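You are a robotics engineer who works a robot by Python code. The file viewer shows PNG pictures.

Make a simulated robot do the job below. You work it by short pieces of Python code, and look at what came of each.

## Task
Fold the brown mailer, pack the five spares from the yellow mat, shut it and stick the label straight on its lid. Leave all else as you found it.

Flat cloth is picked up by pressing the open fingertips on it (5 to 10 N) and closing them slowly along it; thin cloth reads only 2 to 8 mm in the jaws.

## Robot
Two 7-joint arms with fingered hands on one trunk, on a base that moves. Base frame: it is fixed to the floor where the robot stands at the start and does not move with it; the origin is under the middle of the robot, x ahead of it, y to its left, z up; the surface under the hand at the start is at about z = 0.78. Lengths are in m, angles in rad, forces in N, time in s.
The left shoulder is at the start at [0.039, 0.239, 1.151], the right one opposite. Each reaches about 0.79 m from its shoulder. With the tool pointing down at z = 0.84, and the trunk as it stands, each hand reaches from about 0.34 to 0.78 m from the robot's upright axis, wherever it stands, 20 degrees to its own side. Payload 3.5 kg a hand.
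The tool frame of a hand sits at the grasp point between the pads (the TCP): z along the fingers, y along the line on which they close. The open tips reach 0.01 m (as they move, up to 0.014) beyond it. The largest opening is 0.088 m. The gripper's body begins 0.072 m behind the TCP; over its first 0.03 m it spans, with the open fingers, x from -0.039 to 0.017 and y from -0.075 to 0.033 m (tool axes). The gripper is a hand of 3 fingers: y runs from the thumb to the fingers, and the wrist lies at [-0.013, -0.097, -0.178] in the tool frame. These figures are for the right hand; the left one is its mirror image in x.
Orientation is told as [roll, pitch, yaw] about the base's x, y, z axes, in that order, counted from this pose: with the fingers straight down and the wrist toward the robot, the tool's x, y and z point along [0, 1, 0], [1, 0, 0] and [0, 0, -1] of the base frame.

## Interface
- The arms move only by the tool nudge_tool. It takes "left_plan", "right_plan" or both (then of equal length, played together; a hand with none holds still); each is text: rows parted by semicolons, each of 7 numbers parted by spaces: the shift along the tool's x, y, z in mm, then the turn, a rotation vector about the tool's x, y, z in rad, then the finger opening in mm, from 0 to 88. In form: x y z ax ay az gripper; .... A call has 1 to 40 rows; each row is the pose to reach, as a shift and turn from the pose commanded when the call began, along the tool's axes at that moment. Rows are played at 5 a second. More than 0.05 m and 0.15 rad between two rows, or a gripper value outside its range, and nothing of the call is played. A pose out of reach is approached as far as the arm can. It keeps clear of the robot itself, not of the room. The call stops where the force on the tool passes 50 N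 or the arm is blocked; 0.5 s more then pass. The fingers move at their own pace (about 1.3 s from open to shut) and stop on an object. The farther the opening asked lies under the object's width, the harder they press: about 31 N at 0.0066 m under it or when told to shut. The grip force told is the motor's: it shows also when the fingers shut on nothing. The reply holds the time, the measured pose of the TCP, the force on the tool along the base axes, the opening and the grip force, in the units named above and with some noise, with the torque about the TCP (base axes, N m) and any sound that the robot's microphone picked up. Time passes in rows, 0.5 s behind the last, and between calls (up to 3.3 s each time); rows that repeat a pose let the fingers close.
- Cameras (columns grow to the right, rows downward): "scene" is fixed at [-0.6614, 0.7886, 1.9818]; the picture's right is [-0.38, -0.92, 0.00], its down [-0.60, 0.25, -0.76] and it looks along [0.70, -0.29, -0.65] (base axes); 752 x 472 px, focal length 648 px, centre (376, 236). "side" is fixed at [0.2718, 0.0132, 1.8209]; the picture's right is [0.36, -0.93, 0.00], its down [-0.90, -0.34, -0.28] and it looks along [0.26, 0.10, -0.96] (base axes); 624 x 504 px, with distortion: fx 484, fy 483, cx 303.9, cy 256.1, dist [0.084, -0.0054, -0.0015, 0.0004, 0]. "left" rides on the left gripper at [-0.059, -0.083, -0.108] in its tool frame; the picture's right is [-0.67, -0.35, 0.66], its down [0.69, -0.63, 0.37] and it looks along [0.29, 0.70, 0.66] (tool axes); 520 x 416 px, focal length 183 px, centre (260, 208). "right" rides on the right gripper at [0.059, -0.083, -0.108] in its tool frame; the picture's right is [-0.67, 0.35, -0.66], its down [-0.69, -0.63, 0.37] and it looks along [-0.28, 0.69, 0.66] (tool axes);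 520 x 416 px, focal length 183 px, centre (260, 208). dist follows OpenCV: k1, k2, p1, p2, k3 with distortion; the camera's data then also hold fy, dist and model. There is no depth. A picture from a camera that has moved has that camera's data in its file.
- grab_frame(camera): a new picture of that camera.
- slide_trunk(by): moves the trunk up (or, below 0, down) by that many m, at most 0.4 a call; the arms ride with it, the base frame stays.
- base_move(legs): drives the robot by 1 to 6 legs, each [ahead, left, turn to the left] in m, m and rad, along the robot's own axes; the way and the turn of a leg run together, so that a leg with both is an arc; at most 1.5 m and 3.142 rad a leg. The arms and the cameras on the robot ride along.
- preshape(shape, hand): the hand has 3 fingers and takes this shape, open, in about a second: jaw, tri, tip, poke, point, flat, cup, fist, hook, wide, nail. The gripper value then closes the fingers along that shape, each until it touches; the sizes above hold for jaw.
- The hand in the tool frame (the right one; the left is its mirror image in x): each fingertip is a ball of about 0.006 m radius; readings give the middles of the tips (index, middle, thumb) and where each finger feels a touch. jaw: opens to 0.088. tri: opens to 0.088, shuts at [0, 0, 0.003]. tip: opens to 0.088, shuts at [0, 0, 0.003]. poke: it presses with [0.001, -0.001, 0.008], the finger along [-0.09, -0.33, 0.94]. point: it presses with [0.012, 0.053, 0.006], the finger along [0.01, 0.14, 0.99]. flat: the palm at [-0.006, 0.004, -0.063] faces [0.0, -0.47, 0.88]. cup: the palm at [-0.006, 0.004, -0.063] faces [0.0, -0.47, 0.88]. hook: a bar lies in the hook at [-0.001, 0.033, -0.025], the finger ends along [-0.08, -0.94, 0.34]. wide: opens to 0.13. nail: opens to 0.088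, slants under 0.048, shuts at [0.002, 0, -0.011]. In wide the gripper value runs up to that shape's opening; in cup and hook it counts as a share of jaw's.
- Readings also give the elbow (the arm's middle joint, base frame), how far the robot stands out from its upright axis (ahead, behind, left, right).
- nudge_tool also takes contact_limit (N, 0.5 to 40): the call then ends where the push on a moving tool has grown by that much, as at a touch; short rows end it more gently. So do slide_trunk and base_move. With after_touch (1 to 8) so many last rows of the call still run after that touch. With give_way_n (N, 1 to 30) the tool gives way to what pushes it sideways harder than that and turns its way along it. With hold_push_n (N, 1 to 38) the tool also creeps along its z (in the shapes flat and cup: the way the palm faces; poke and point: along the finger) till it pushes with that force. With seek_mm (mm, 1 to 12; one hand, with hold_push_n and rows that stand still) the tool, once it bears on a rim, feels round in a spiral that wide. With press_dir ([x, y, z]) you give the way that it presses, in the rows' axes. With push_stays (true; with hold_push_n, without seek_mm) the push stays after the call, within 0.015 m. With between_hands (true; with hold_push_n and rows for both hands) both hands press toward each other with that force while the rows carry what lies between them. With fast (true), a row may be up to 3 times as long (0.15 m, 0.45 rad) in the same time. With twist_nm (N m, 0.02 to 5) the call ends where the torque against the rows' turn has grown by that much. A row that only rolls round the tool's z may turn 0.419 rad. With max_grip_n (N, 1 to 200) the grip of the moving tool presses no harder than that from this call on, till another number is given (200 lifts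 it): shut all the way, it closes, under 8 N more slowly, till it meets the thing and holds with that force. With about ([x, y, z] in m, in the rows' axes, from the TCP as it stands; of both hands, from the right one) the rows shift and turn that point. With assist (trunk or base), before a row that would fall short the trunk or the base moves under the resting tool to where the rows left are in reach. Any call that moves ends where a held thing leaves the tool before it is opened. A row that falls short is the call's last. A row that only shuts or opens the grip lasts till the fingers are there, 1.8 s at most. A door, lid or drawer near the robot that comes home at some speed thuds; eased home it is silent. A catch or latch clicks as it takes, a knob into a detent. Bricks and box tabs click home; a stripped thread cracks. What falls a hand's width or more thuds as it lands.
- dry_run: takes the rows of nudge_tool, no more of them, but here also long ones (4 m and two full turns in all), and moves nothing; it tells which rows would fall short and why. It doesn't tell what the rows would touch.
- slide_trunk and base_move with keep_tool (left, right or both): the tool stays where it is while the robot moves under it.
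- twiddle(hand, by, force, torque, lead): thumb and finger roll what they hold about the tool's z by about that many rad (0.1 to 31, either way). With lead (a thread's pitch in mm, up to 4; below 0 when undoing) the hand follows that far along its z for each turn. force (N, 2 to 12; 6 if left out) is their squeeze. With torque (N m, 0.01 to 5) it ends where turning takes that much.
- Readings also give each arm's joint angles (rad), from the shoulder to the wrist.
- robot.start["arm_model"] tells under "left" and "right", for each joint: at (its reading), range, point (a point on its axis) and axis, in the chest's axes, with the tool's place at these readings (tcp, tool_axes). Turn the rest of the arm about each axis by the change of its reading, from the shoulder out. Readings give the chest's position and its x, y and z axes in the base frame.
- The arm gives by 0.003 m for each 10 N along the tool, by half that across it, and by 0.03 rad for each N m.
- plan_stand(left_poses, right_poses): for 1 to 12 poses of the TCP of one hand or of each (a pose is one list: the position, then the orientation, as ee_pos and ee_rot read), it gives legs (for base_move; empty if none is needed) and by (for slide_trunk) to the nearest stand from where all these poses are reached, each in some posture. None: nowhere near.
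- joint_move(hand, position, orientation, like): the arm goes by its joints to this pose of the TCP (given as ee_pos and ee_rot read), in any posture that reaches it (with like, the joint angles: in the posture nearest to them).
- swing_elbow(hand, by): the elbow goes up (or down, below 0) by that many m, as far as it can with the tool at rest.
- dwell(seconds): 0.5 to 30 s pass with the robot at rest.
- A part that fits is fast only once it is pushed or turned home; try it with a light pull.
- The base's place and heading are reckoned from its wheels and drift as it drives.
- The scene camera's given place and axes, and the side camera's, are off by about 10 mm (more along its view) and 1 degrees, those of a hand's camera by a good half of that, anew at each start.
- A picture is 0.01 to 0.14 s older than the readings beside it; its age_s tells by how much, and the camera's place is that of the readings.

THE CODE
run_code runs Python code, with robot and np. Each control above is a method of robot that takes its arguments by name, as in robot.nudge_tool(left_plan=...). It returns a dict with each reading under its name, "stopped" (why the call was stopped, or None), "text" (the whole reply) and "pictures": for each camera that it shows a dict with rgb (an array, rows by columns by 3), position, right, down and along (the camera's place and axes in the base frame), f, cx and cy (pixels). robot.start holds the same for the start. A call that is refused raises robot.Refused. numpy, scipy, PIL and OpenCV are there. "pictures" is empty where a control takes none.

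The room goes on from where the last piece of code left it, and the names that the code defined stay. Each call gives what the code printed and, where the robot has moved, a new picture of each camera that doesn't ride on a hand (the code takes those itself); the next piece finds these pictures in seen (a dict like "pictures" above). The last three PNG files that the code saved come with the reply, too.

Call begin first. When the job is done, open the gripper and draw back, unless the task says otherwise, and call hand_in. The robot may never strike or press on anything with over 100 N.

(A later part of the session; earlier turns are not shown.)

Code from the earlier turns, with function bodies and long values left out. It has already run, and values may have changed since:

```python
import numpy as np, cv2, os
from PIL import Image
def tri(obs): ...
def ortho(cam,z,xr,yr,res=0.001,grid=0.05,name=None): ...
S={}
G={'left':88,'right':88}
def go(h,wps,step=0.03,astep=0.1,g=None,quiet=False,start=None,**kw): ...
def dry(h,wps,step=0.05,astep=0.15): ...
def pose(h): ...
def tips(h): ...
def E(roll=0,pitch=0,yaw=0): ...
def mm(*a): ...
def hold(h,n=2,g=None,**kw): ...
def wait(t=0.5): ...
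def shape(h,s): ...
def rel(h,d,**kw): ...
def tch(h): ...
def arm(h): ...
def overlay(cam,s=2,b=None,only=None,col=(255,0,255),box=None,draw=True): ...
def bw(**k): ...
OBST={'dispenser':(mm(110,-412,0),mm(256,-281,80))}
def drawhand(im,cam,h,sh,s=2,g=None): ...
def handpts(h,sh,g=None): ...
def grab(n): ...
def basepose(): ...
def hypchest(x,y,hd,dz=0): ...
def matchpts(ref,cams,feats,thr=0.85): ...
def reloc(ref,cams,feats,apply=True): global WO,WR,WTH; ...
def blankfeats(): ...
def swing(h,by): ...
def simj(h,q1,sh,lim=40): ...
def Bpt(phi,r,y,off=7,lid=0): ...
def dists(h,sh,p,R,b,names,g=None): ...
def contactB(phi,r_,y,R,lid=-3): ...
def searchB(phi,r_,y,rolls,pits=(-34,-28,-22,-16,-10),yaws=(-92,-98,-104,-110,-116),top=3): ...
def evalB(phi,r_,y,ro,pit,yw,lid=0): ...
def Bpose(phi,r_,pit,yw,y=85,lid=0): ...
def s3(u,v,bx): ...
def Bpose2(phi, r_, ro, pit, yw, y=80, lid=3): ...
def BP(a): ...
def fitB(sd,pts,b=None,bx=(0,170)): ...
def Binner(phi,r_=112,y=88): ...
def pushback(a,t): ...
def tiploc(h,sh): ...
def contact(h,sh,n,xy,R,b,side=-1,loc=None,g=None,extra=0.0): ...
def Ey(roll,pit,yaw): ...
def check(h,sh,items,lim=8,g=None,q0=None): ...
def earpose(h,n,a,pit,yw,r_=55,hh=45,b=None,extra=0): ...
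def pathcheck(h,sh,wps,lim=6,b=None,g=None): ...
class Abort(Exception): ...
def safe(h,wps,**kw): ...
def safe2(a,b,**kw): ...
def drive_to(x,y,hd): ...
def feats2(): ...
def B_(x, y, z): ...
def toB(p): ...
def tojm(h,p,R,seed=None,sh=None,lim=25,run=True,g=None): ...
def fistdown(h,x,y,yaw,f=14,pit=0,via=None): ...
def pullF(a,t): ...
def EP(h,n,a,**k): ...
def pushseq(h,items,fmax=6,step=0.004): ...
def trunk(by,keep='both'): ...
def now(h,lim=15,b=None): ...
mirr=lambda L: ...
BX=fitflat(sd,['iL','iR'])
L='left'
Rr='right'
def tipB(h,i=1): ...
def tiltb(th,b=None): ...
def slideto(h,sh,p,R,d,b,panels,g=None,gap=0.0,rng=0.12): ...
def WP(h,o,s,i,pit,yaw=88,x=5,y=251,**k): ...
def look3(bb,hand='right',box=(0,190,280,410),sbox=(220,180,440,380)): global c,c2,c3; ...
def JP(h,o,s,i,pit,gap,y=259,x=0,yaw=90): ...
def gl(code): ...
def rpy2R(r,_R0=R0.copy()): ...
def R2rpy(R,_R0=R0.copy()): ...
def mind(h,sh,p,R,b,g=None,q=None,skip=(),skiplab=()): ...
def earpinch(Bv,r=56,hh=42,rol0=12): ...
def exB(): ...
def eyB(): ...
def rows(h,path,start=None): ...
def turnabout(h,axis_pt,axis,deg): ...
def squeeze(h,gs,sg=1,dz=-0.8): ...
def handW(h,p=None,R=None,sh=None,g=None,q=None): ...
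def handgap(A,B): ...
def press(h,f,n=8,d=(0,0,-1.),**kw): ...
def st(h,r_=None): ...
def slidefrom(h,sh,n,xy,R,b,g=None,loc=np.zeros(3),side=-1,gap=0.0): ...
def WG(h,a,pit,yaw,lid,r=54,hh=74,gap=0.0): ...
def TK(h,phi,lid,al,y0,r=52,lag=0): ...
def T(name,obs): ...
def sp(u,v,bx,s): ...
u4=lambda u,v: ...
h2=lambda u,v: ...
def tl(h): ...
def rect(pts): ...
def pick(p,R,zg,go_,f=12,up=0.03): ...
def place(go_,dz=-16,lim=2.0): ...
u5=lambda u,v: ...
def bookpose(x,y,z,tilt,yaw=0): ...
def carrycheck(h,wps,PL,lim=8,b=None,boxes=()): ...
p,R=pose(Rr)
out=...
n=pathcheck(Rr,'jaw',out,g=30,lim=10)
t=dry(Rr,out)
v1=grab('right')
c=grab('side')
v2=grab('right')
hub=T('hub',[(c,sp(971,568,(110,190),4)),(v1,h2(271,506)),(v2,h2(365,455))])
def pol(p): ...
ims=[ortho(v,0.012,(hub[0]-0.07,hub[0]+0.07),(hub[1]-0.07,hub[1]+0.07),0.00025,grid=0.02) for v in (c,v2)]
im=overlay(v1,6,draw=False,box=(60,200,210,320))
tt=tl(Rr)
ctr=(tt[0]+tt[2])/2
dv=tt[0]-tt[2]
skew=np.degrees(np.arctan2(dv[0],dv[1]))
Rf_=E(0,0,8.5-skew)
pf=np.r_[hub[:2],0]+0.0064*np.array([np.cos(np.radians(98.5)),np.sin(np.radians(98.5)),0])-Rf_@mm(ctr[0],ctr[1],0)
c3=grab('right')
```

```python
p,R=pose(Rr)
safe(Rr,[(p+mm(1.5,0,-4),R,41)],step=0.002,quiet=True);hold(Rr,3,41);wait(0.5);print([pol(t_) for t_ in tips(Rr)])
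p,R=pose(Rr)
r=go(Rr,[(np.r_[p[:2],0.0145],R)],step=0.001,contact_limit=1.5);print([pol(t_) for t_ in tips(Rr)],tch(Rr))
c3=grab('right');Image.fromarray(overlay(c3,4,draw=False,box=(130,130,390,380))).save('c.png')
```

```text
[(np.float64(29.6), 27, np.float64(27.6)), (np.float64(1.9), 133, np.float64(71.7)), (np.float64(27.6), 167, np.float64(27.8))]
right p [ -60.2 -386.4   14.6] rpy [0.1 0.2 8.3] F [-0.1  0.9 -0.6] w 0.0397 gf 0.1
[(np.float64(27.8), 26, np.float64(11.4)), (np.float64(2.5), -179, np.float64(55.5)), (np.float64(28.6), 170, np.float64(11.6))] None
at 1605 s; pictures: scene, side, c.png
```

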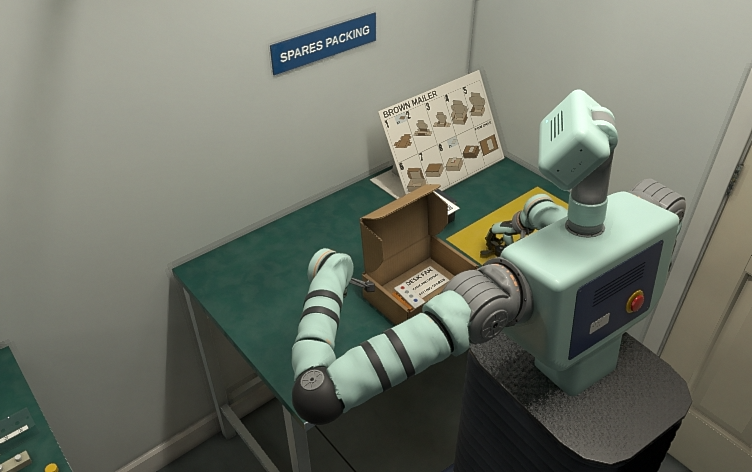

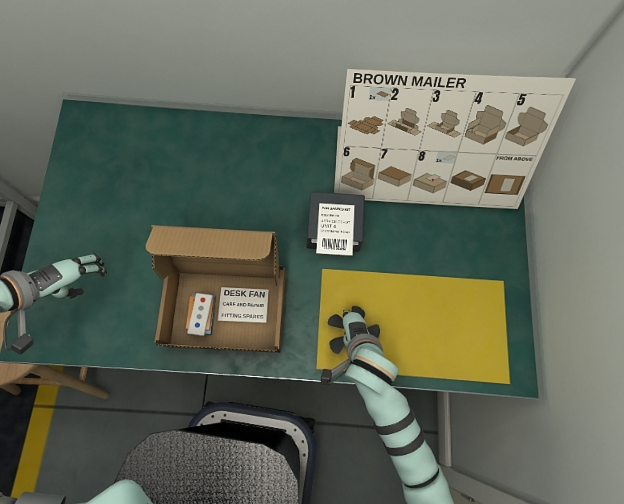

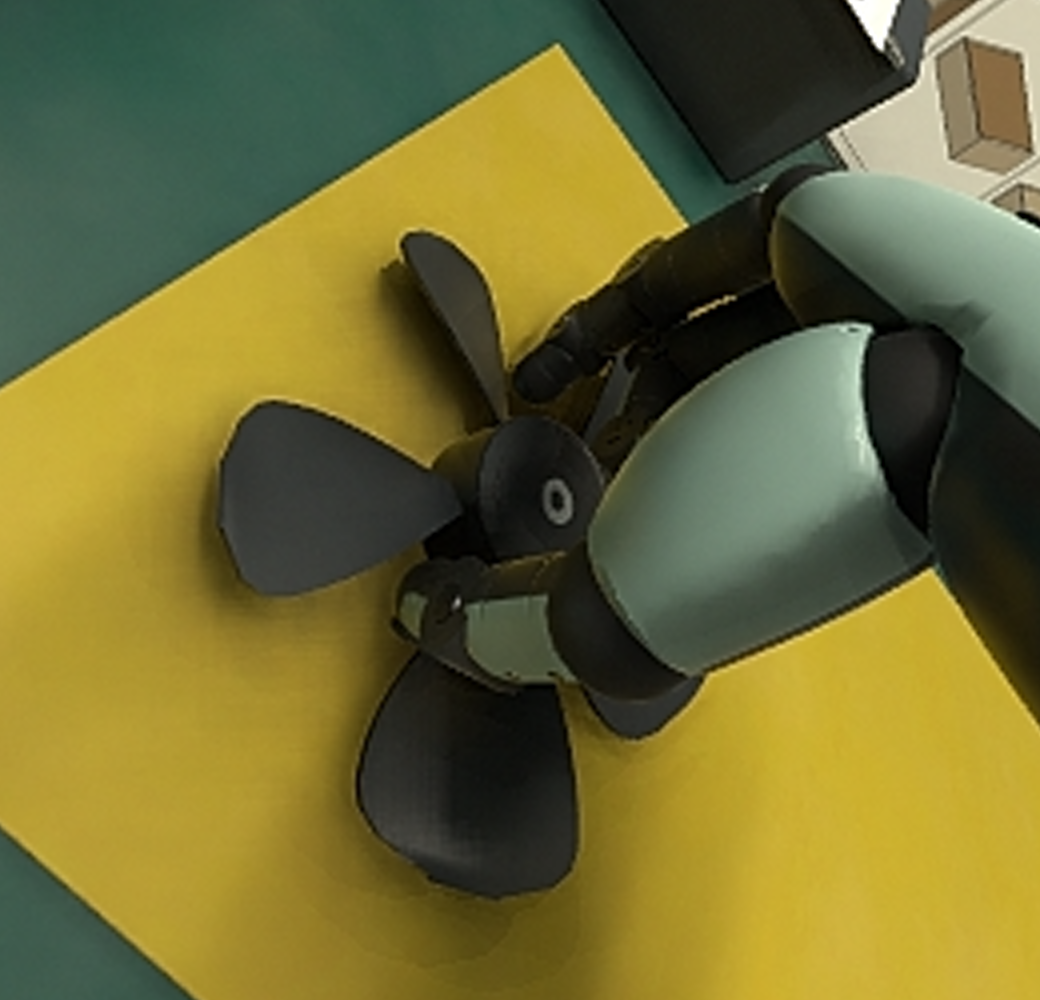

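```python
r=hold(Rr,8,0,max_grip_n=7);print(r['stopped'],S['right_gripper_width'],S['right_grasp_force'],[pol(t_) for t_ in tips(Rr)],tch(Rr))
r=rel(Rr,mm(0,0,15),step=0.002,quiet=True);wait(1.5);print(r['stopped'],S['right_gripper_width'],S['right_grasp_force'],tl(Rr).tolist(),tch(Rr))
c3=grab('right');Image.fromarray(overlay(c3,4,draw=False,box=(130,130,390,380))).save('c.png')
```

```text
None 0.0261 6.8 [(np.float64(20.7), 32, np.float64(11.9)), (np.float64(2.0), 163, np.float64(63.8)), (np.float64(20.4), 166, np.float64(12.1))] [[-0.0007, 0.0158, 0.0032], None, [-0.0012, -0.0136, 0.0018]]
None 0.0261 7.3 [[0.2, 18.8, 2.7], [-7.0, -2.2, -49.1], [-0.3, -19.2, 2.7]] [[-0.0013, 0.0165, 0.0031], None, [-0.0008, -0.0137, 0.0015]]
at 1611 s; pictures: scene, side, c.png
```

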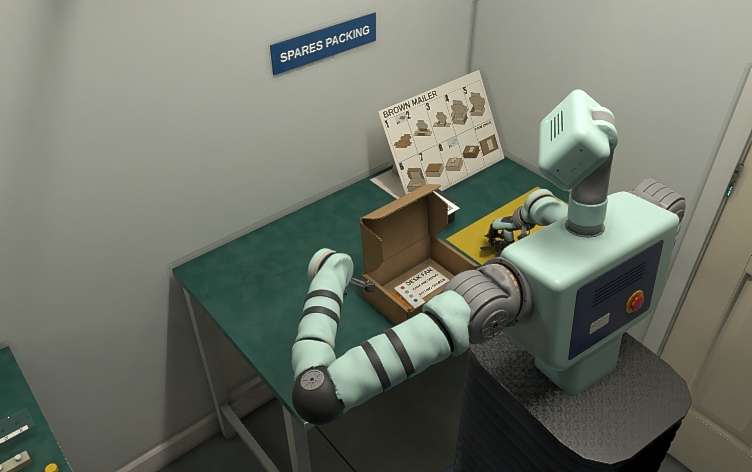

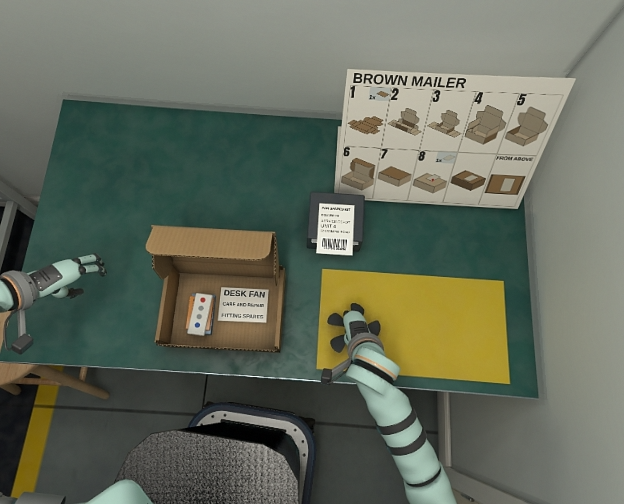

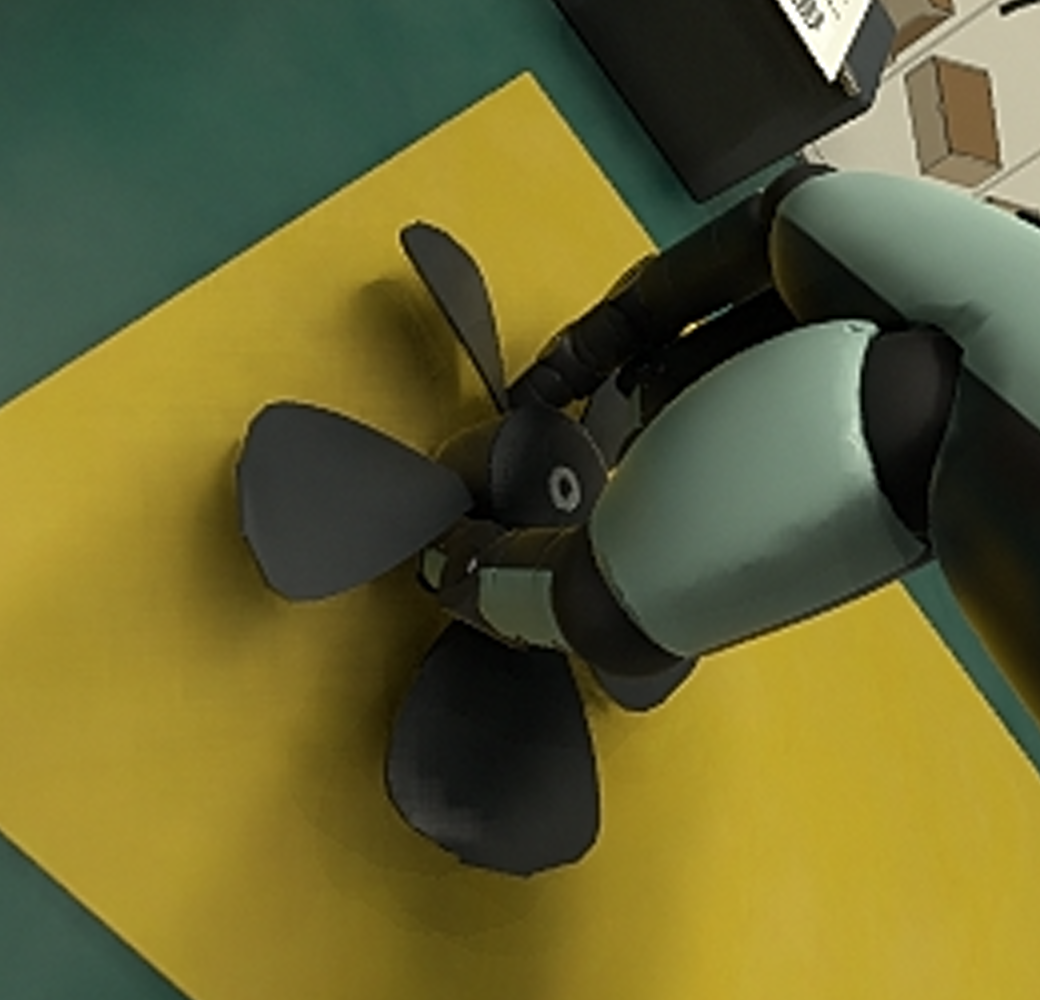

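```python
aa=np.linspace(0,2*np.pi,36,endpoint=False);PLr=np.vstack([np.c_[-0.008+0.057*np.cos(aa),0.057*np.sin(aa),np.full(36,z)] for z in (-0.008,0.014)])
OBST.pop('fan')
wr=[(mm(-62,-375,108),E(0,0,25)),(B_(-40,-110,112),Ey(0,0,30)),(B_(-15,-35,112),Ey(0,0,15)),(B_(8,-26,100),Ey(0,0,6)),(B_(12,-25,32),Ey(0,0,4))]
print(carrycheck(Rr,wr,PLr));n=pathcheck(Rr,'jaw',wr,g=28,lim=9);t=dry(Rr,wr);assert n==0 and 'every row' in t,t
safe(Rr,wr[:4],step=0.012,astep=0.05);print(S['right_gripper_width'],tch(Rr))
safe(Rr,wr[4:],step=0.006,contact_limit=2)
c3=grab('right');Image.fromarray(overlay(c3,2)).save('c.png')
c=grab('side');Image.fromarray(overlay(c,4,box=(110,190,340,400))).save('b.png')
```

```text
(np.float64(1.9), 'stack', array([ -18., -145.,   32.]))
right p [ -22.  -146.1  100. ] rpy [ 0.1 -0.3  6.2] F [-0.6  0.6 -0.7] w 0.0243 gf 6.7
0.0243 [[-0.0008, 0.0148, 0.0035], None, [-0.0013, -0.0145, 0.002]]
right p [ -19.3 -145.1   31.9] rpy [-0.1  0.3  4.3] F [-0.4  0.7  1.1] w 0.0243 gf 6.6
at 1621 s; pictures: scene, side, c.png, b.png
```

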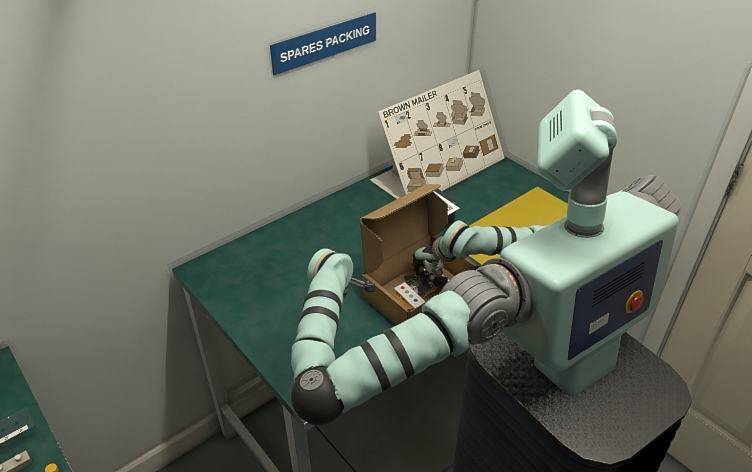

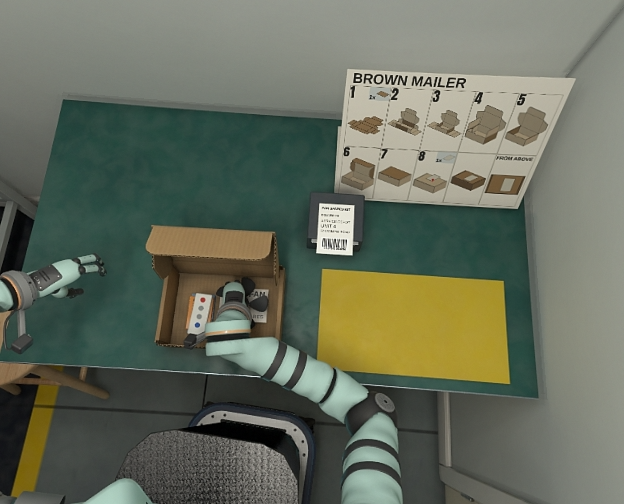

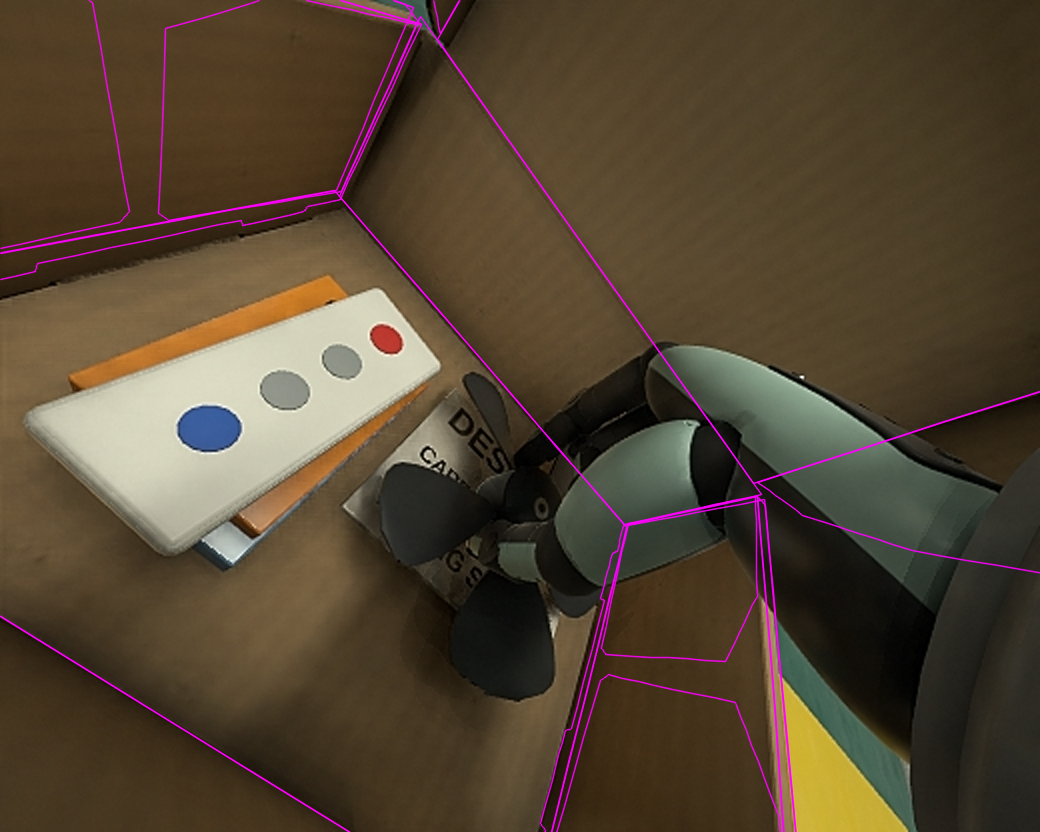

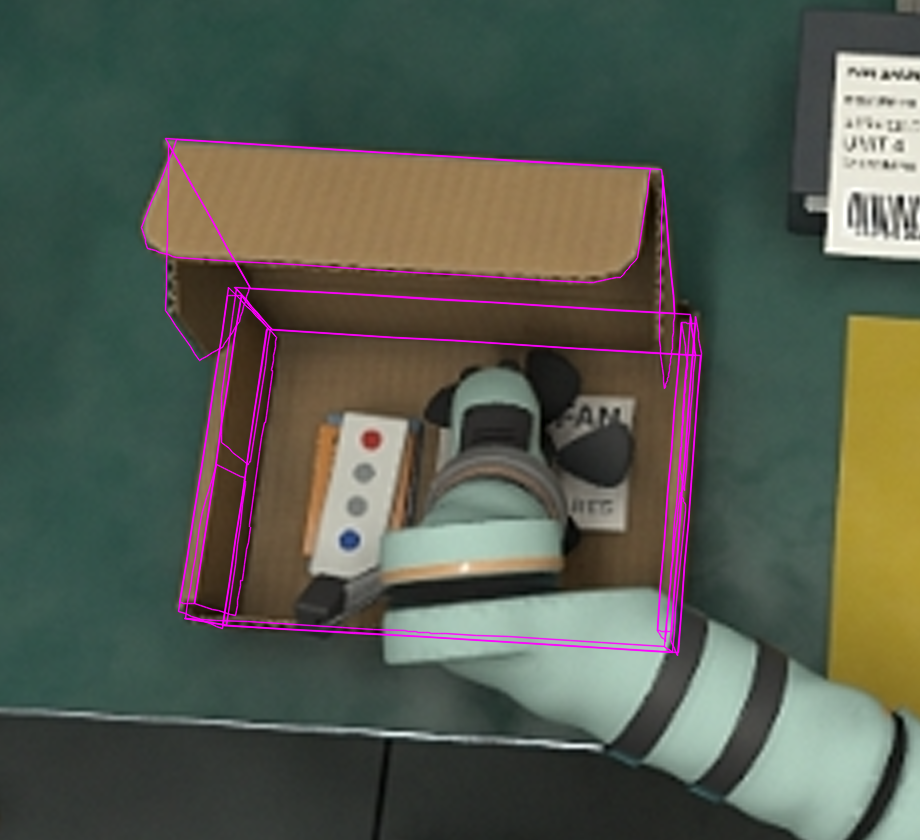

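```python
place(38,-15,1.5)
p,R=pose(Rr)
safe(Rr,[(p+mm(0,0,25),R)],step=0.003,quiet=True)
c3=grab('right');Image.fromarray(overlay(c3,2,draw=False)).save('c.png')
out=[(B_(5,-25,105),Ey(0,0,6)),(B_(-25,-35,115),Ey(0,0,15)),(B_(-55,-110,115),Ey(0,0,35)),(mm(-70,-380,120),E(0,0,30))]
n=pathcheck(Rr,'jaw',out,g=38,lim=9);assert n==0
safe(Rr,out,step=0.018,quiet=True);shape(Rr,'jaw')
c=grab('side');Image.fromarray(overlay(c,6,box=(135,215,305,365))).save('b.png')
c2=grab('scene');Image.fromarray(overlay(c2,5,box=(330,160,500,340))).save('a.png')
```

```text
set stopped in row 14 (r [ 13.3 -25.6  20.4] [ 0.2 -0.2 -0.2]
open 0.0381 0.1 None
at 1635 s; pictures: scene, side, c.png, b.png, a.png
```

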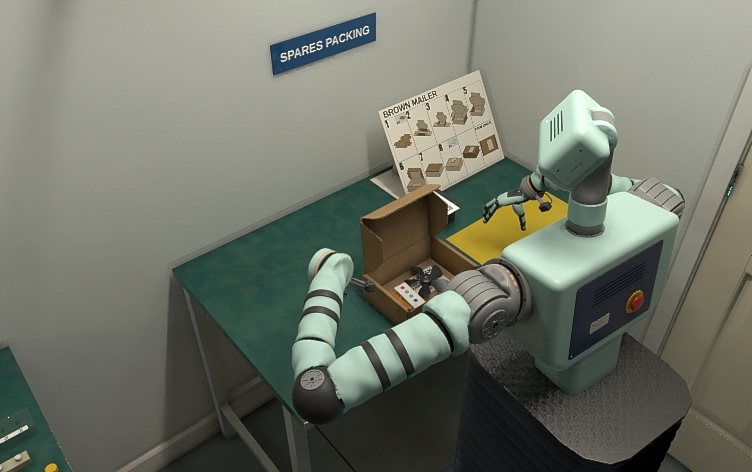

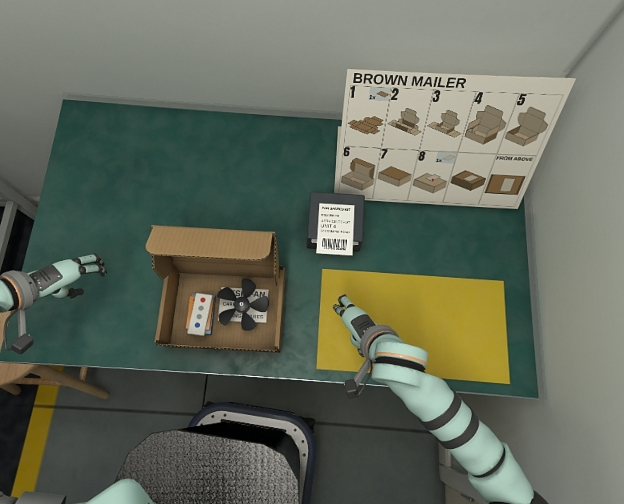

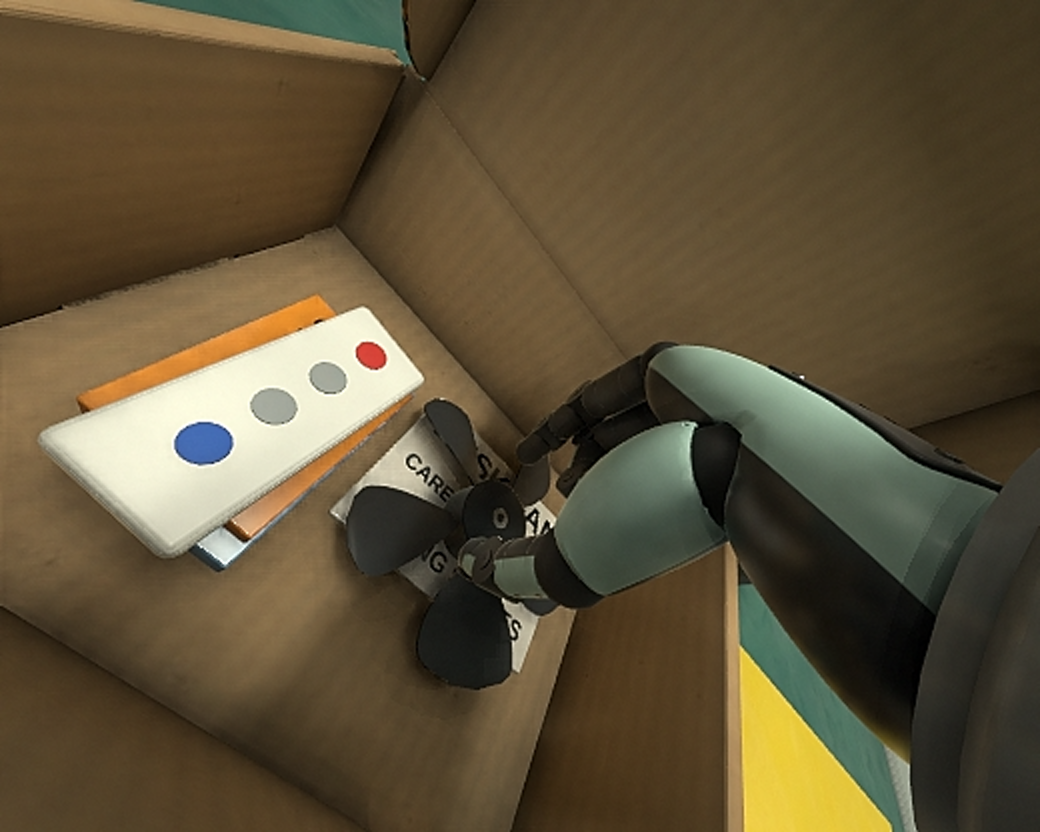

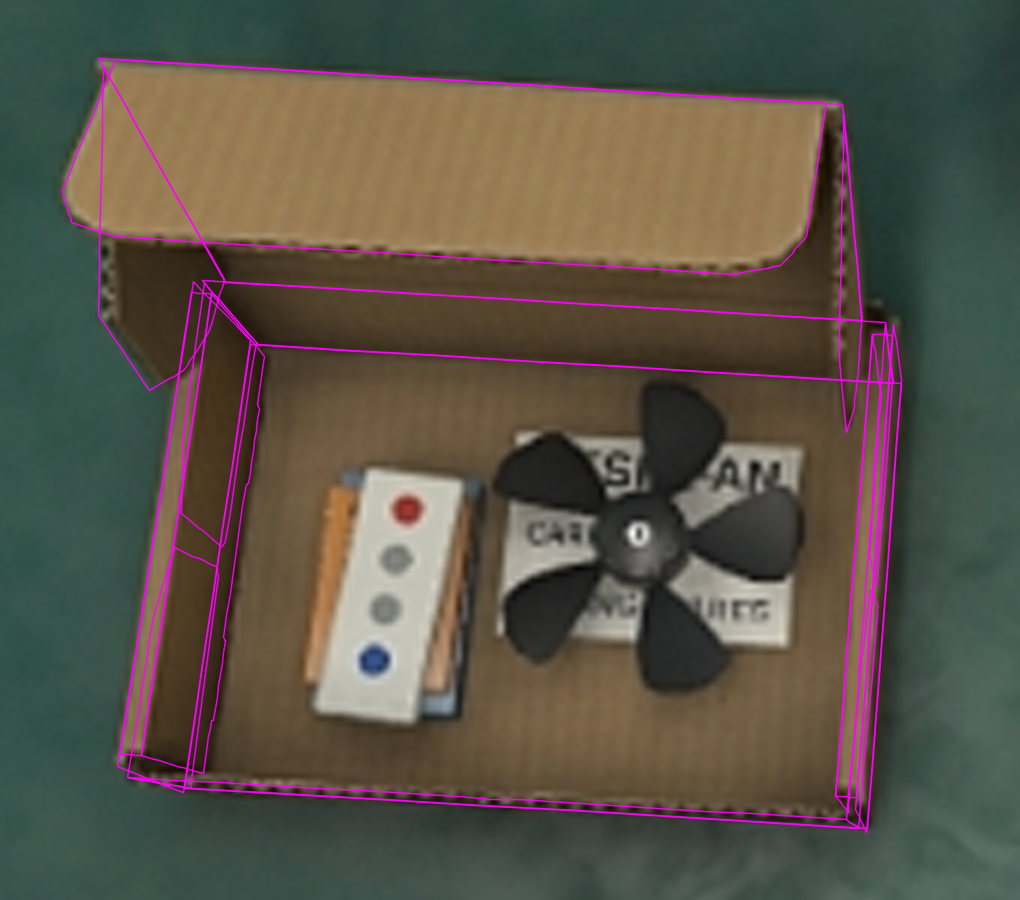

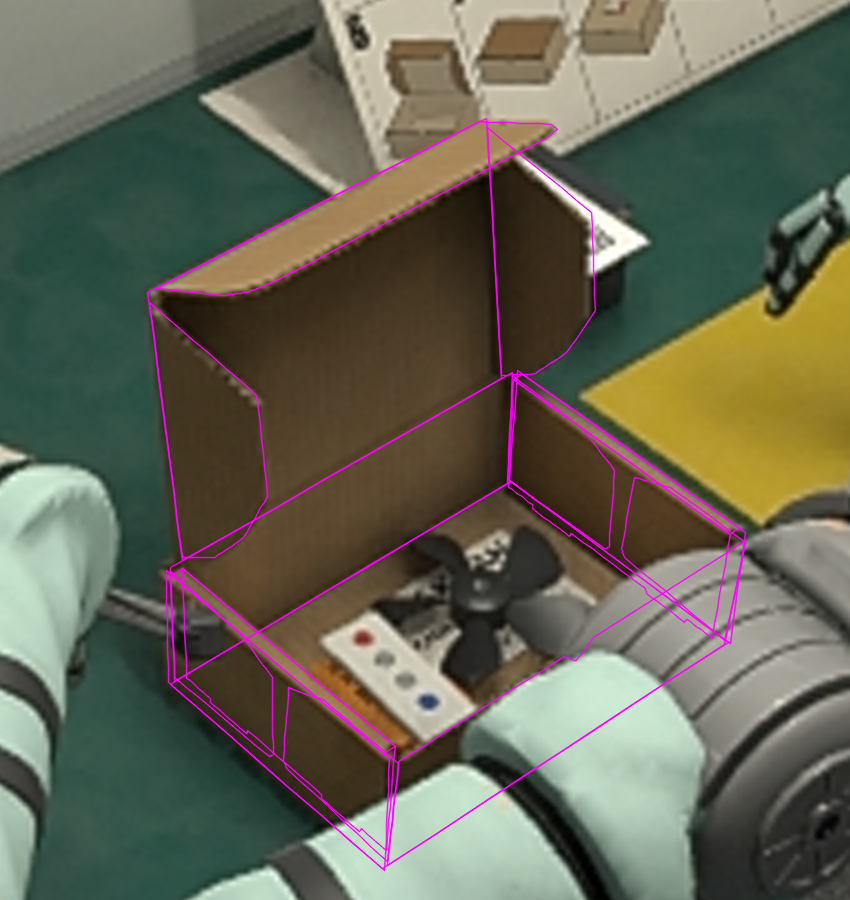

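```python
BX.update(wR=88,wL=96)
OBST['rotor']=(B_(-45,-92,0),B_(70,22,30))
Rw=Ey(0,0,-90)
wl=[(B_(-42,170,140),Ey(0,-5,-75),36),(B_(-42,117,112),Rw,36),(B_(-42,117,64),Rw,36)]
n=pathcheck(L,'jaw',wl,g=36,lim=7);t=dry(L,wl);assert n==0 and 'every row' in t,t
safe(L,wl[:2],step=0.02,quiet=True);safe(L,wl[2:],step=0.008,contact_limit=3);print(toB(tips(L)))
r=hold(L,6,0,max_grip_n=15);st(L,r)
hold(Rr,8,0,max_grip_n=15)
wi=[(a,)+WG(Rr,a,-45,yaw,-7,54,gap=gp) for a,yaw,gp in [(88,80,0.02),(88,80,0.002),(100,78,0),(112,76,0)]]
check(Rr,'jaw',wi,g=0)
wps=[(B_(0,-200,160),Ey(0,-30,70)),wi[0][1]]
print(pathcheck(Rr,'jaw',wps,g=0,lim=10),dry(Rr,wps+[w[1] for w in wi[1:]])[:200])
```

```text
left p [-72.2  -1.8  62.8] rpy [ -0.1   0.1 -89.8] F [-0.4  0.  -0.5] w 0.0352 gf 0.0
[[-45.8  94.2  59.6]
 [-32.3  94.9  60.4]
 [-41.2 141.5  60.8]]
[0.6 0.  0.4] 0.0056 14.8 [110.6  60.  127.6  60.5] 0.1 None
88 [ 0.53  0.37 -0.06  1.6   2.2  -1.6  -0.66] 0.0 
88 [ 0.53  0.32 -0.07  1.62  2.15 -1.58 -0.64] 0.0 index2~wR:2 index1~wR:5 middle1~wR:5 middle2~wR:5
100 [ 0.51  0.32 -0.1   1.66  2.08 -1.49 -0.64] 0.0 index2~wR:0 middle2~wR:0 middle1~wR:1 index1~wR:4 middle0~wR:6
112 [ 0.5   0.31 -0.14  1.69  2.02 -1.41 -0.64] 0.0 middle2~wR:0 index2~wR:1 middle1~wR:1 index1~wR:6 middle0~wR:6
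0 every row is in reach
right fingertips at the last pose, as now bent (base frame): [[0.456, 0.146, 0.937], [0.47, 0.15, 0.938], [0.463, 0.147, 0.938]]
at 1650 s; pictures: scene, side
```

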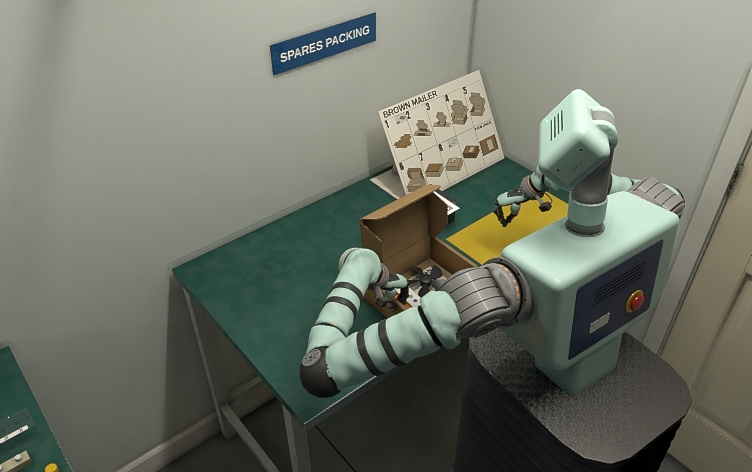

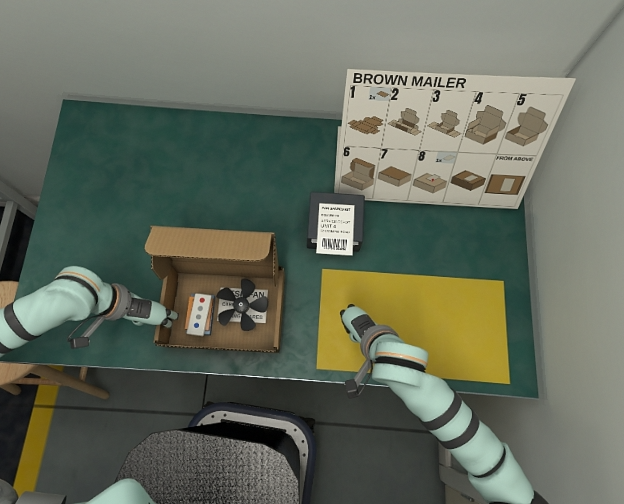

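```python
BX.update(y=-118.5)
wi=[(a,)+WG(Rr,a,-45,yaw,-7,54,gap=gp) for a,yaw,gp in [(88,80,0.02),(88,80,0.002),(98,78,0),(108,76,0)]]
safe(Rr,[wps[0],wi[0][1]],step=0.02,quiet=True);arm(Rr)
pushseq(Rr,[(w[0],w[1]) for w in wi[1:]],fmax=5);wait(1)
c=grab('side');Image.fromarray(overlay(c,6,b=bw(wR=108),box=(135,215,305,365))).save('a.png')
safe(Rr,[wi[0][1]],step=0.006,quiet=True);wait(1)
c=grab('side');Image.fromarray(overlay(c,6,b=bw(wR=95),box=(135,215,305,365))).save('b.png')
```

```text
right q [0.55, 0.56, -0.255, 1.62, 2.307, -1.342, -0.803] elbow [-282. -534.  158.] wrist [ -12. -459.  219.]
88 [ 0.  -0.5  0.1] [-0.7  0.2  0.5] None
98 [ 0.6  0.5 -0.8] [-0.5 -0.7 -0.2] [None, [-0.0094, 0.0202, 0.0001], None]
108 [-0.3 -0.2 -0.6] [-1.5 -0.8  0.4] [None, [-0.0098, 0.0188, -0.0002], None]
at 1661 s; pictures: scene, side, a.png, b.png
```

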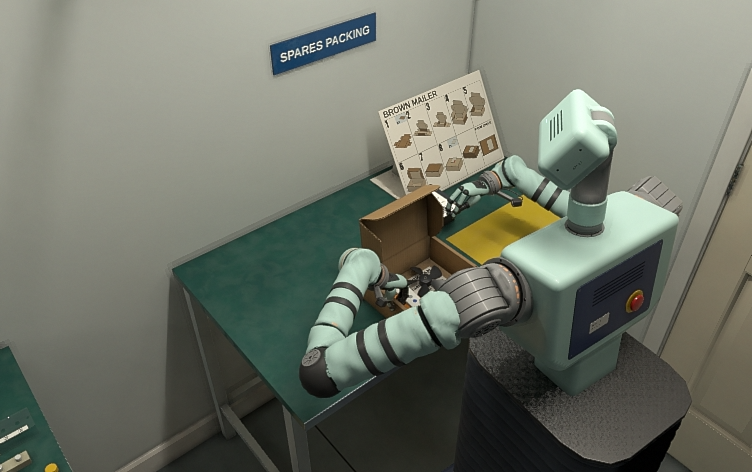

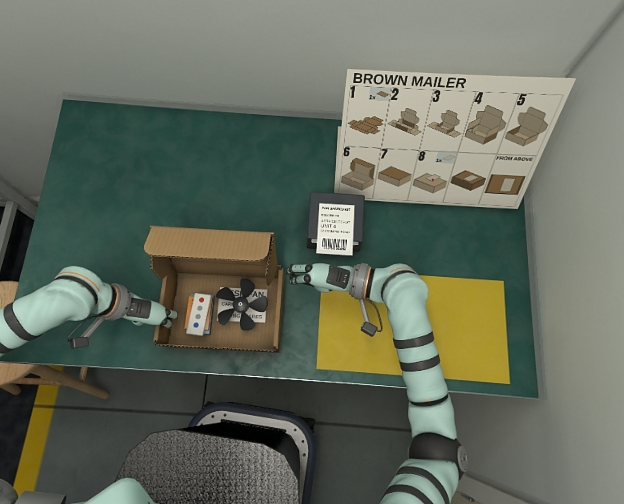

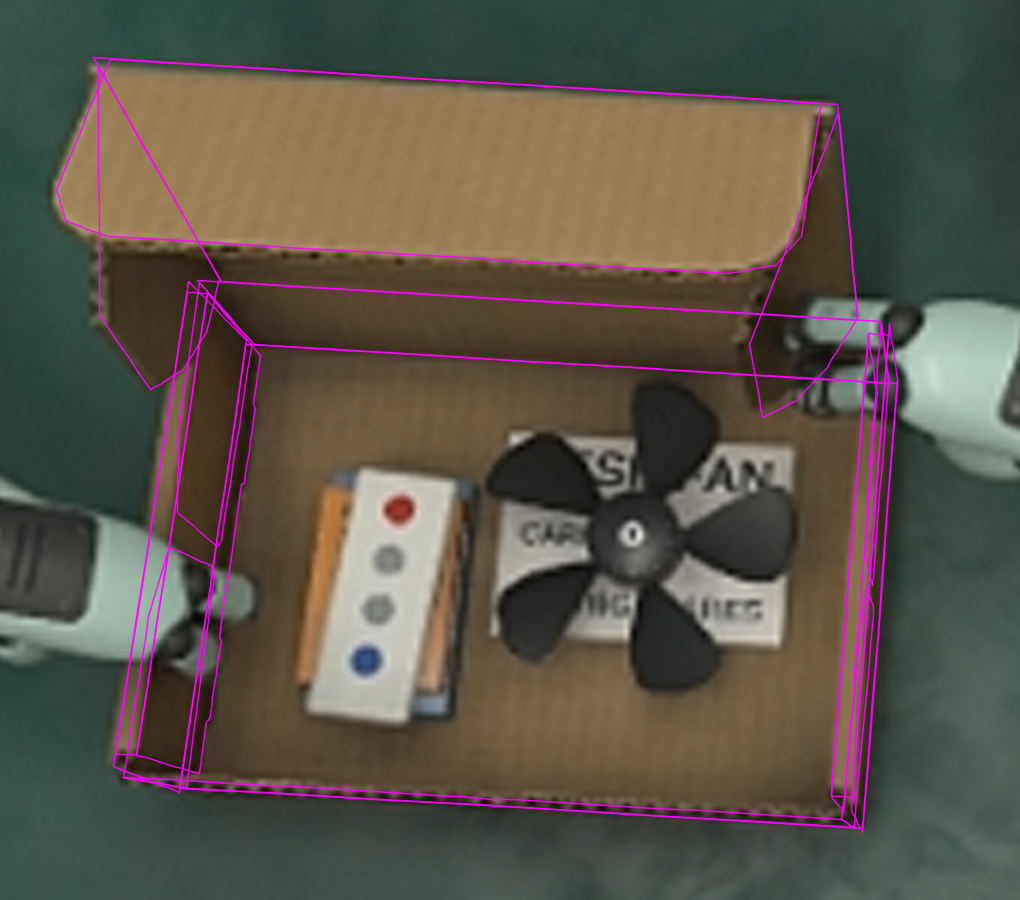

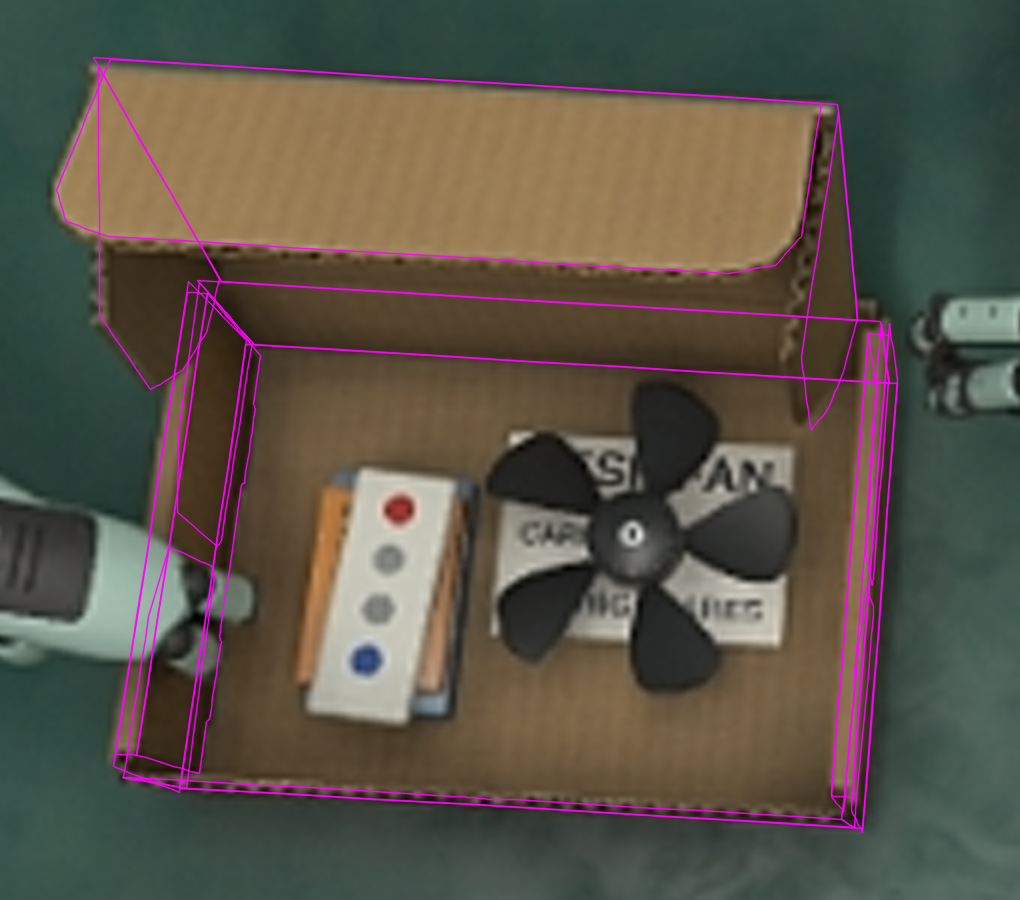

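```python
BX.update(wR=97,lid=-6.3)
safe(Rr,[(B_(10,-230,230),Ey(0,-30,55))],step=0.02,quiet=True)
shape(Rr,'flat');print(tl(Rr).tolist(),S['right_gripper_width'],G[Rr])
pts,rad,lab=handpts(Rr,'flat',None);nrm=np.array([0,-0.47,0.88]);fd=np.array([0,0.88,0.47])
for l in dict.fromkeys(lab):
    m=lab==l;print(l,'x',np.round(pts[m][:,0].min()*1000),np.round(pts[m][:,0].max()*1000),'along',np.round((pts[m]@fd).min()*1000),np.round((pts[m]@fd).max()*1000),'low',np.round(((pts[m]@nrm)+rad[m]).max()*1000,1))
c=grab('side');Image.fromarray(overlay(c,4,box=(135,200,420,420))).save('b.png')
c3=grab('right');Image.fromarray(overlay(c3,2)).save('c.png')
```

```text
[[10.1, 78.5, -17.0], [-9.6, 84.5, -11.4], [37.8, 44.5, -38.5]] 0.0 88
index0 x 9.0 9.0 along -7.0 30.0 low -58.5
index1 x 9.0 9.0 along 30.0 49.0 low -54.6
index2 x 9.0 9.0 along 49.0 61.0 low -49.7
middle0 x -9.0 -9.0 along -7.0 36.0 low -63.5
middle1 x -9.0 -9.0 along 36.0 57.0 low -56.6
middle2 x -9.0 -9.0 along 57.0 71.0 low -50.4
thumb0 x 16.0 26.0 along -56.0 -23.0 low -47.8
thumb1 x 26.0 31.0 along -23.0 4.0 low -53.3
thumb2 x 31.0 34.0 along 4.0 23.0 low -50.4
palm x -14.0 6.0 along -90.0 -14.0 low -59.9
ring x -13.0 -13.0 along -143.0 -103.0 low -56.7
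wrist x -13.0 -13.0 along -169.0 -169.0 low -59.0
cam x 62.0 65.0 along -142.0 -132.0 low -43.5
bracket x 20.0 62.0 along -136.0 -134.0 low -53.6
at 1663 s; pictures: scene, side, b.png, c.png
```

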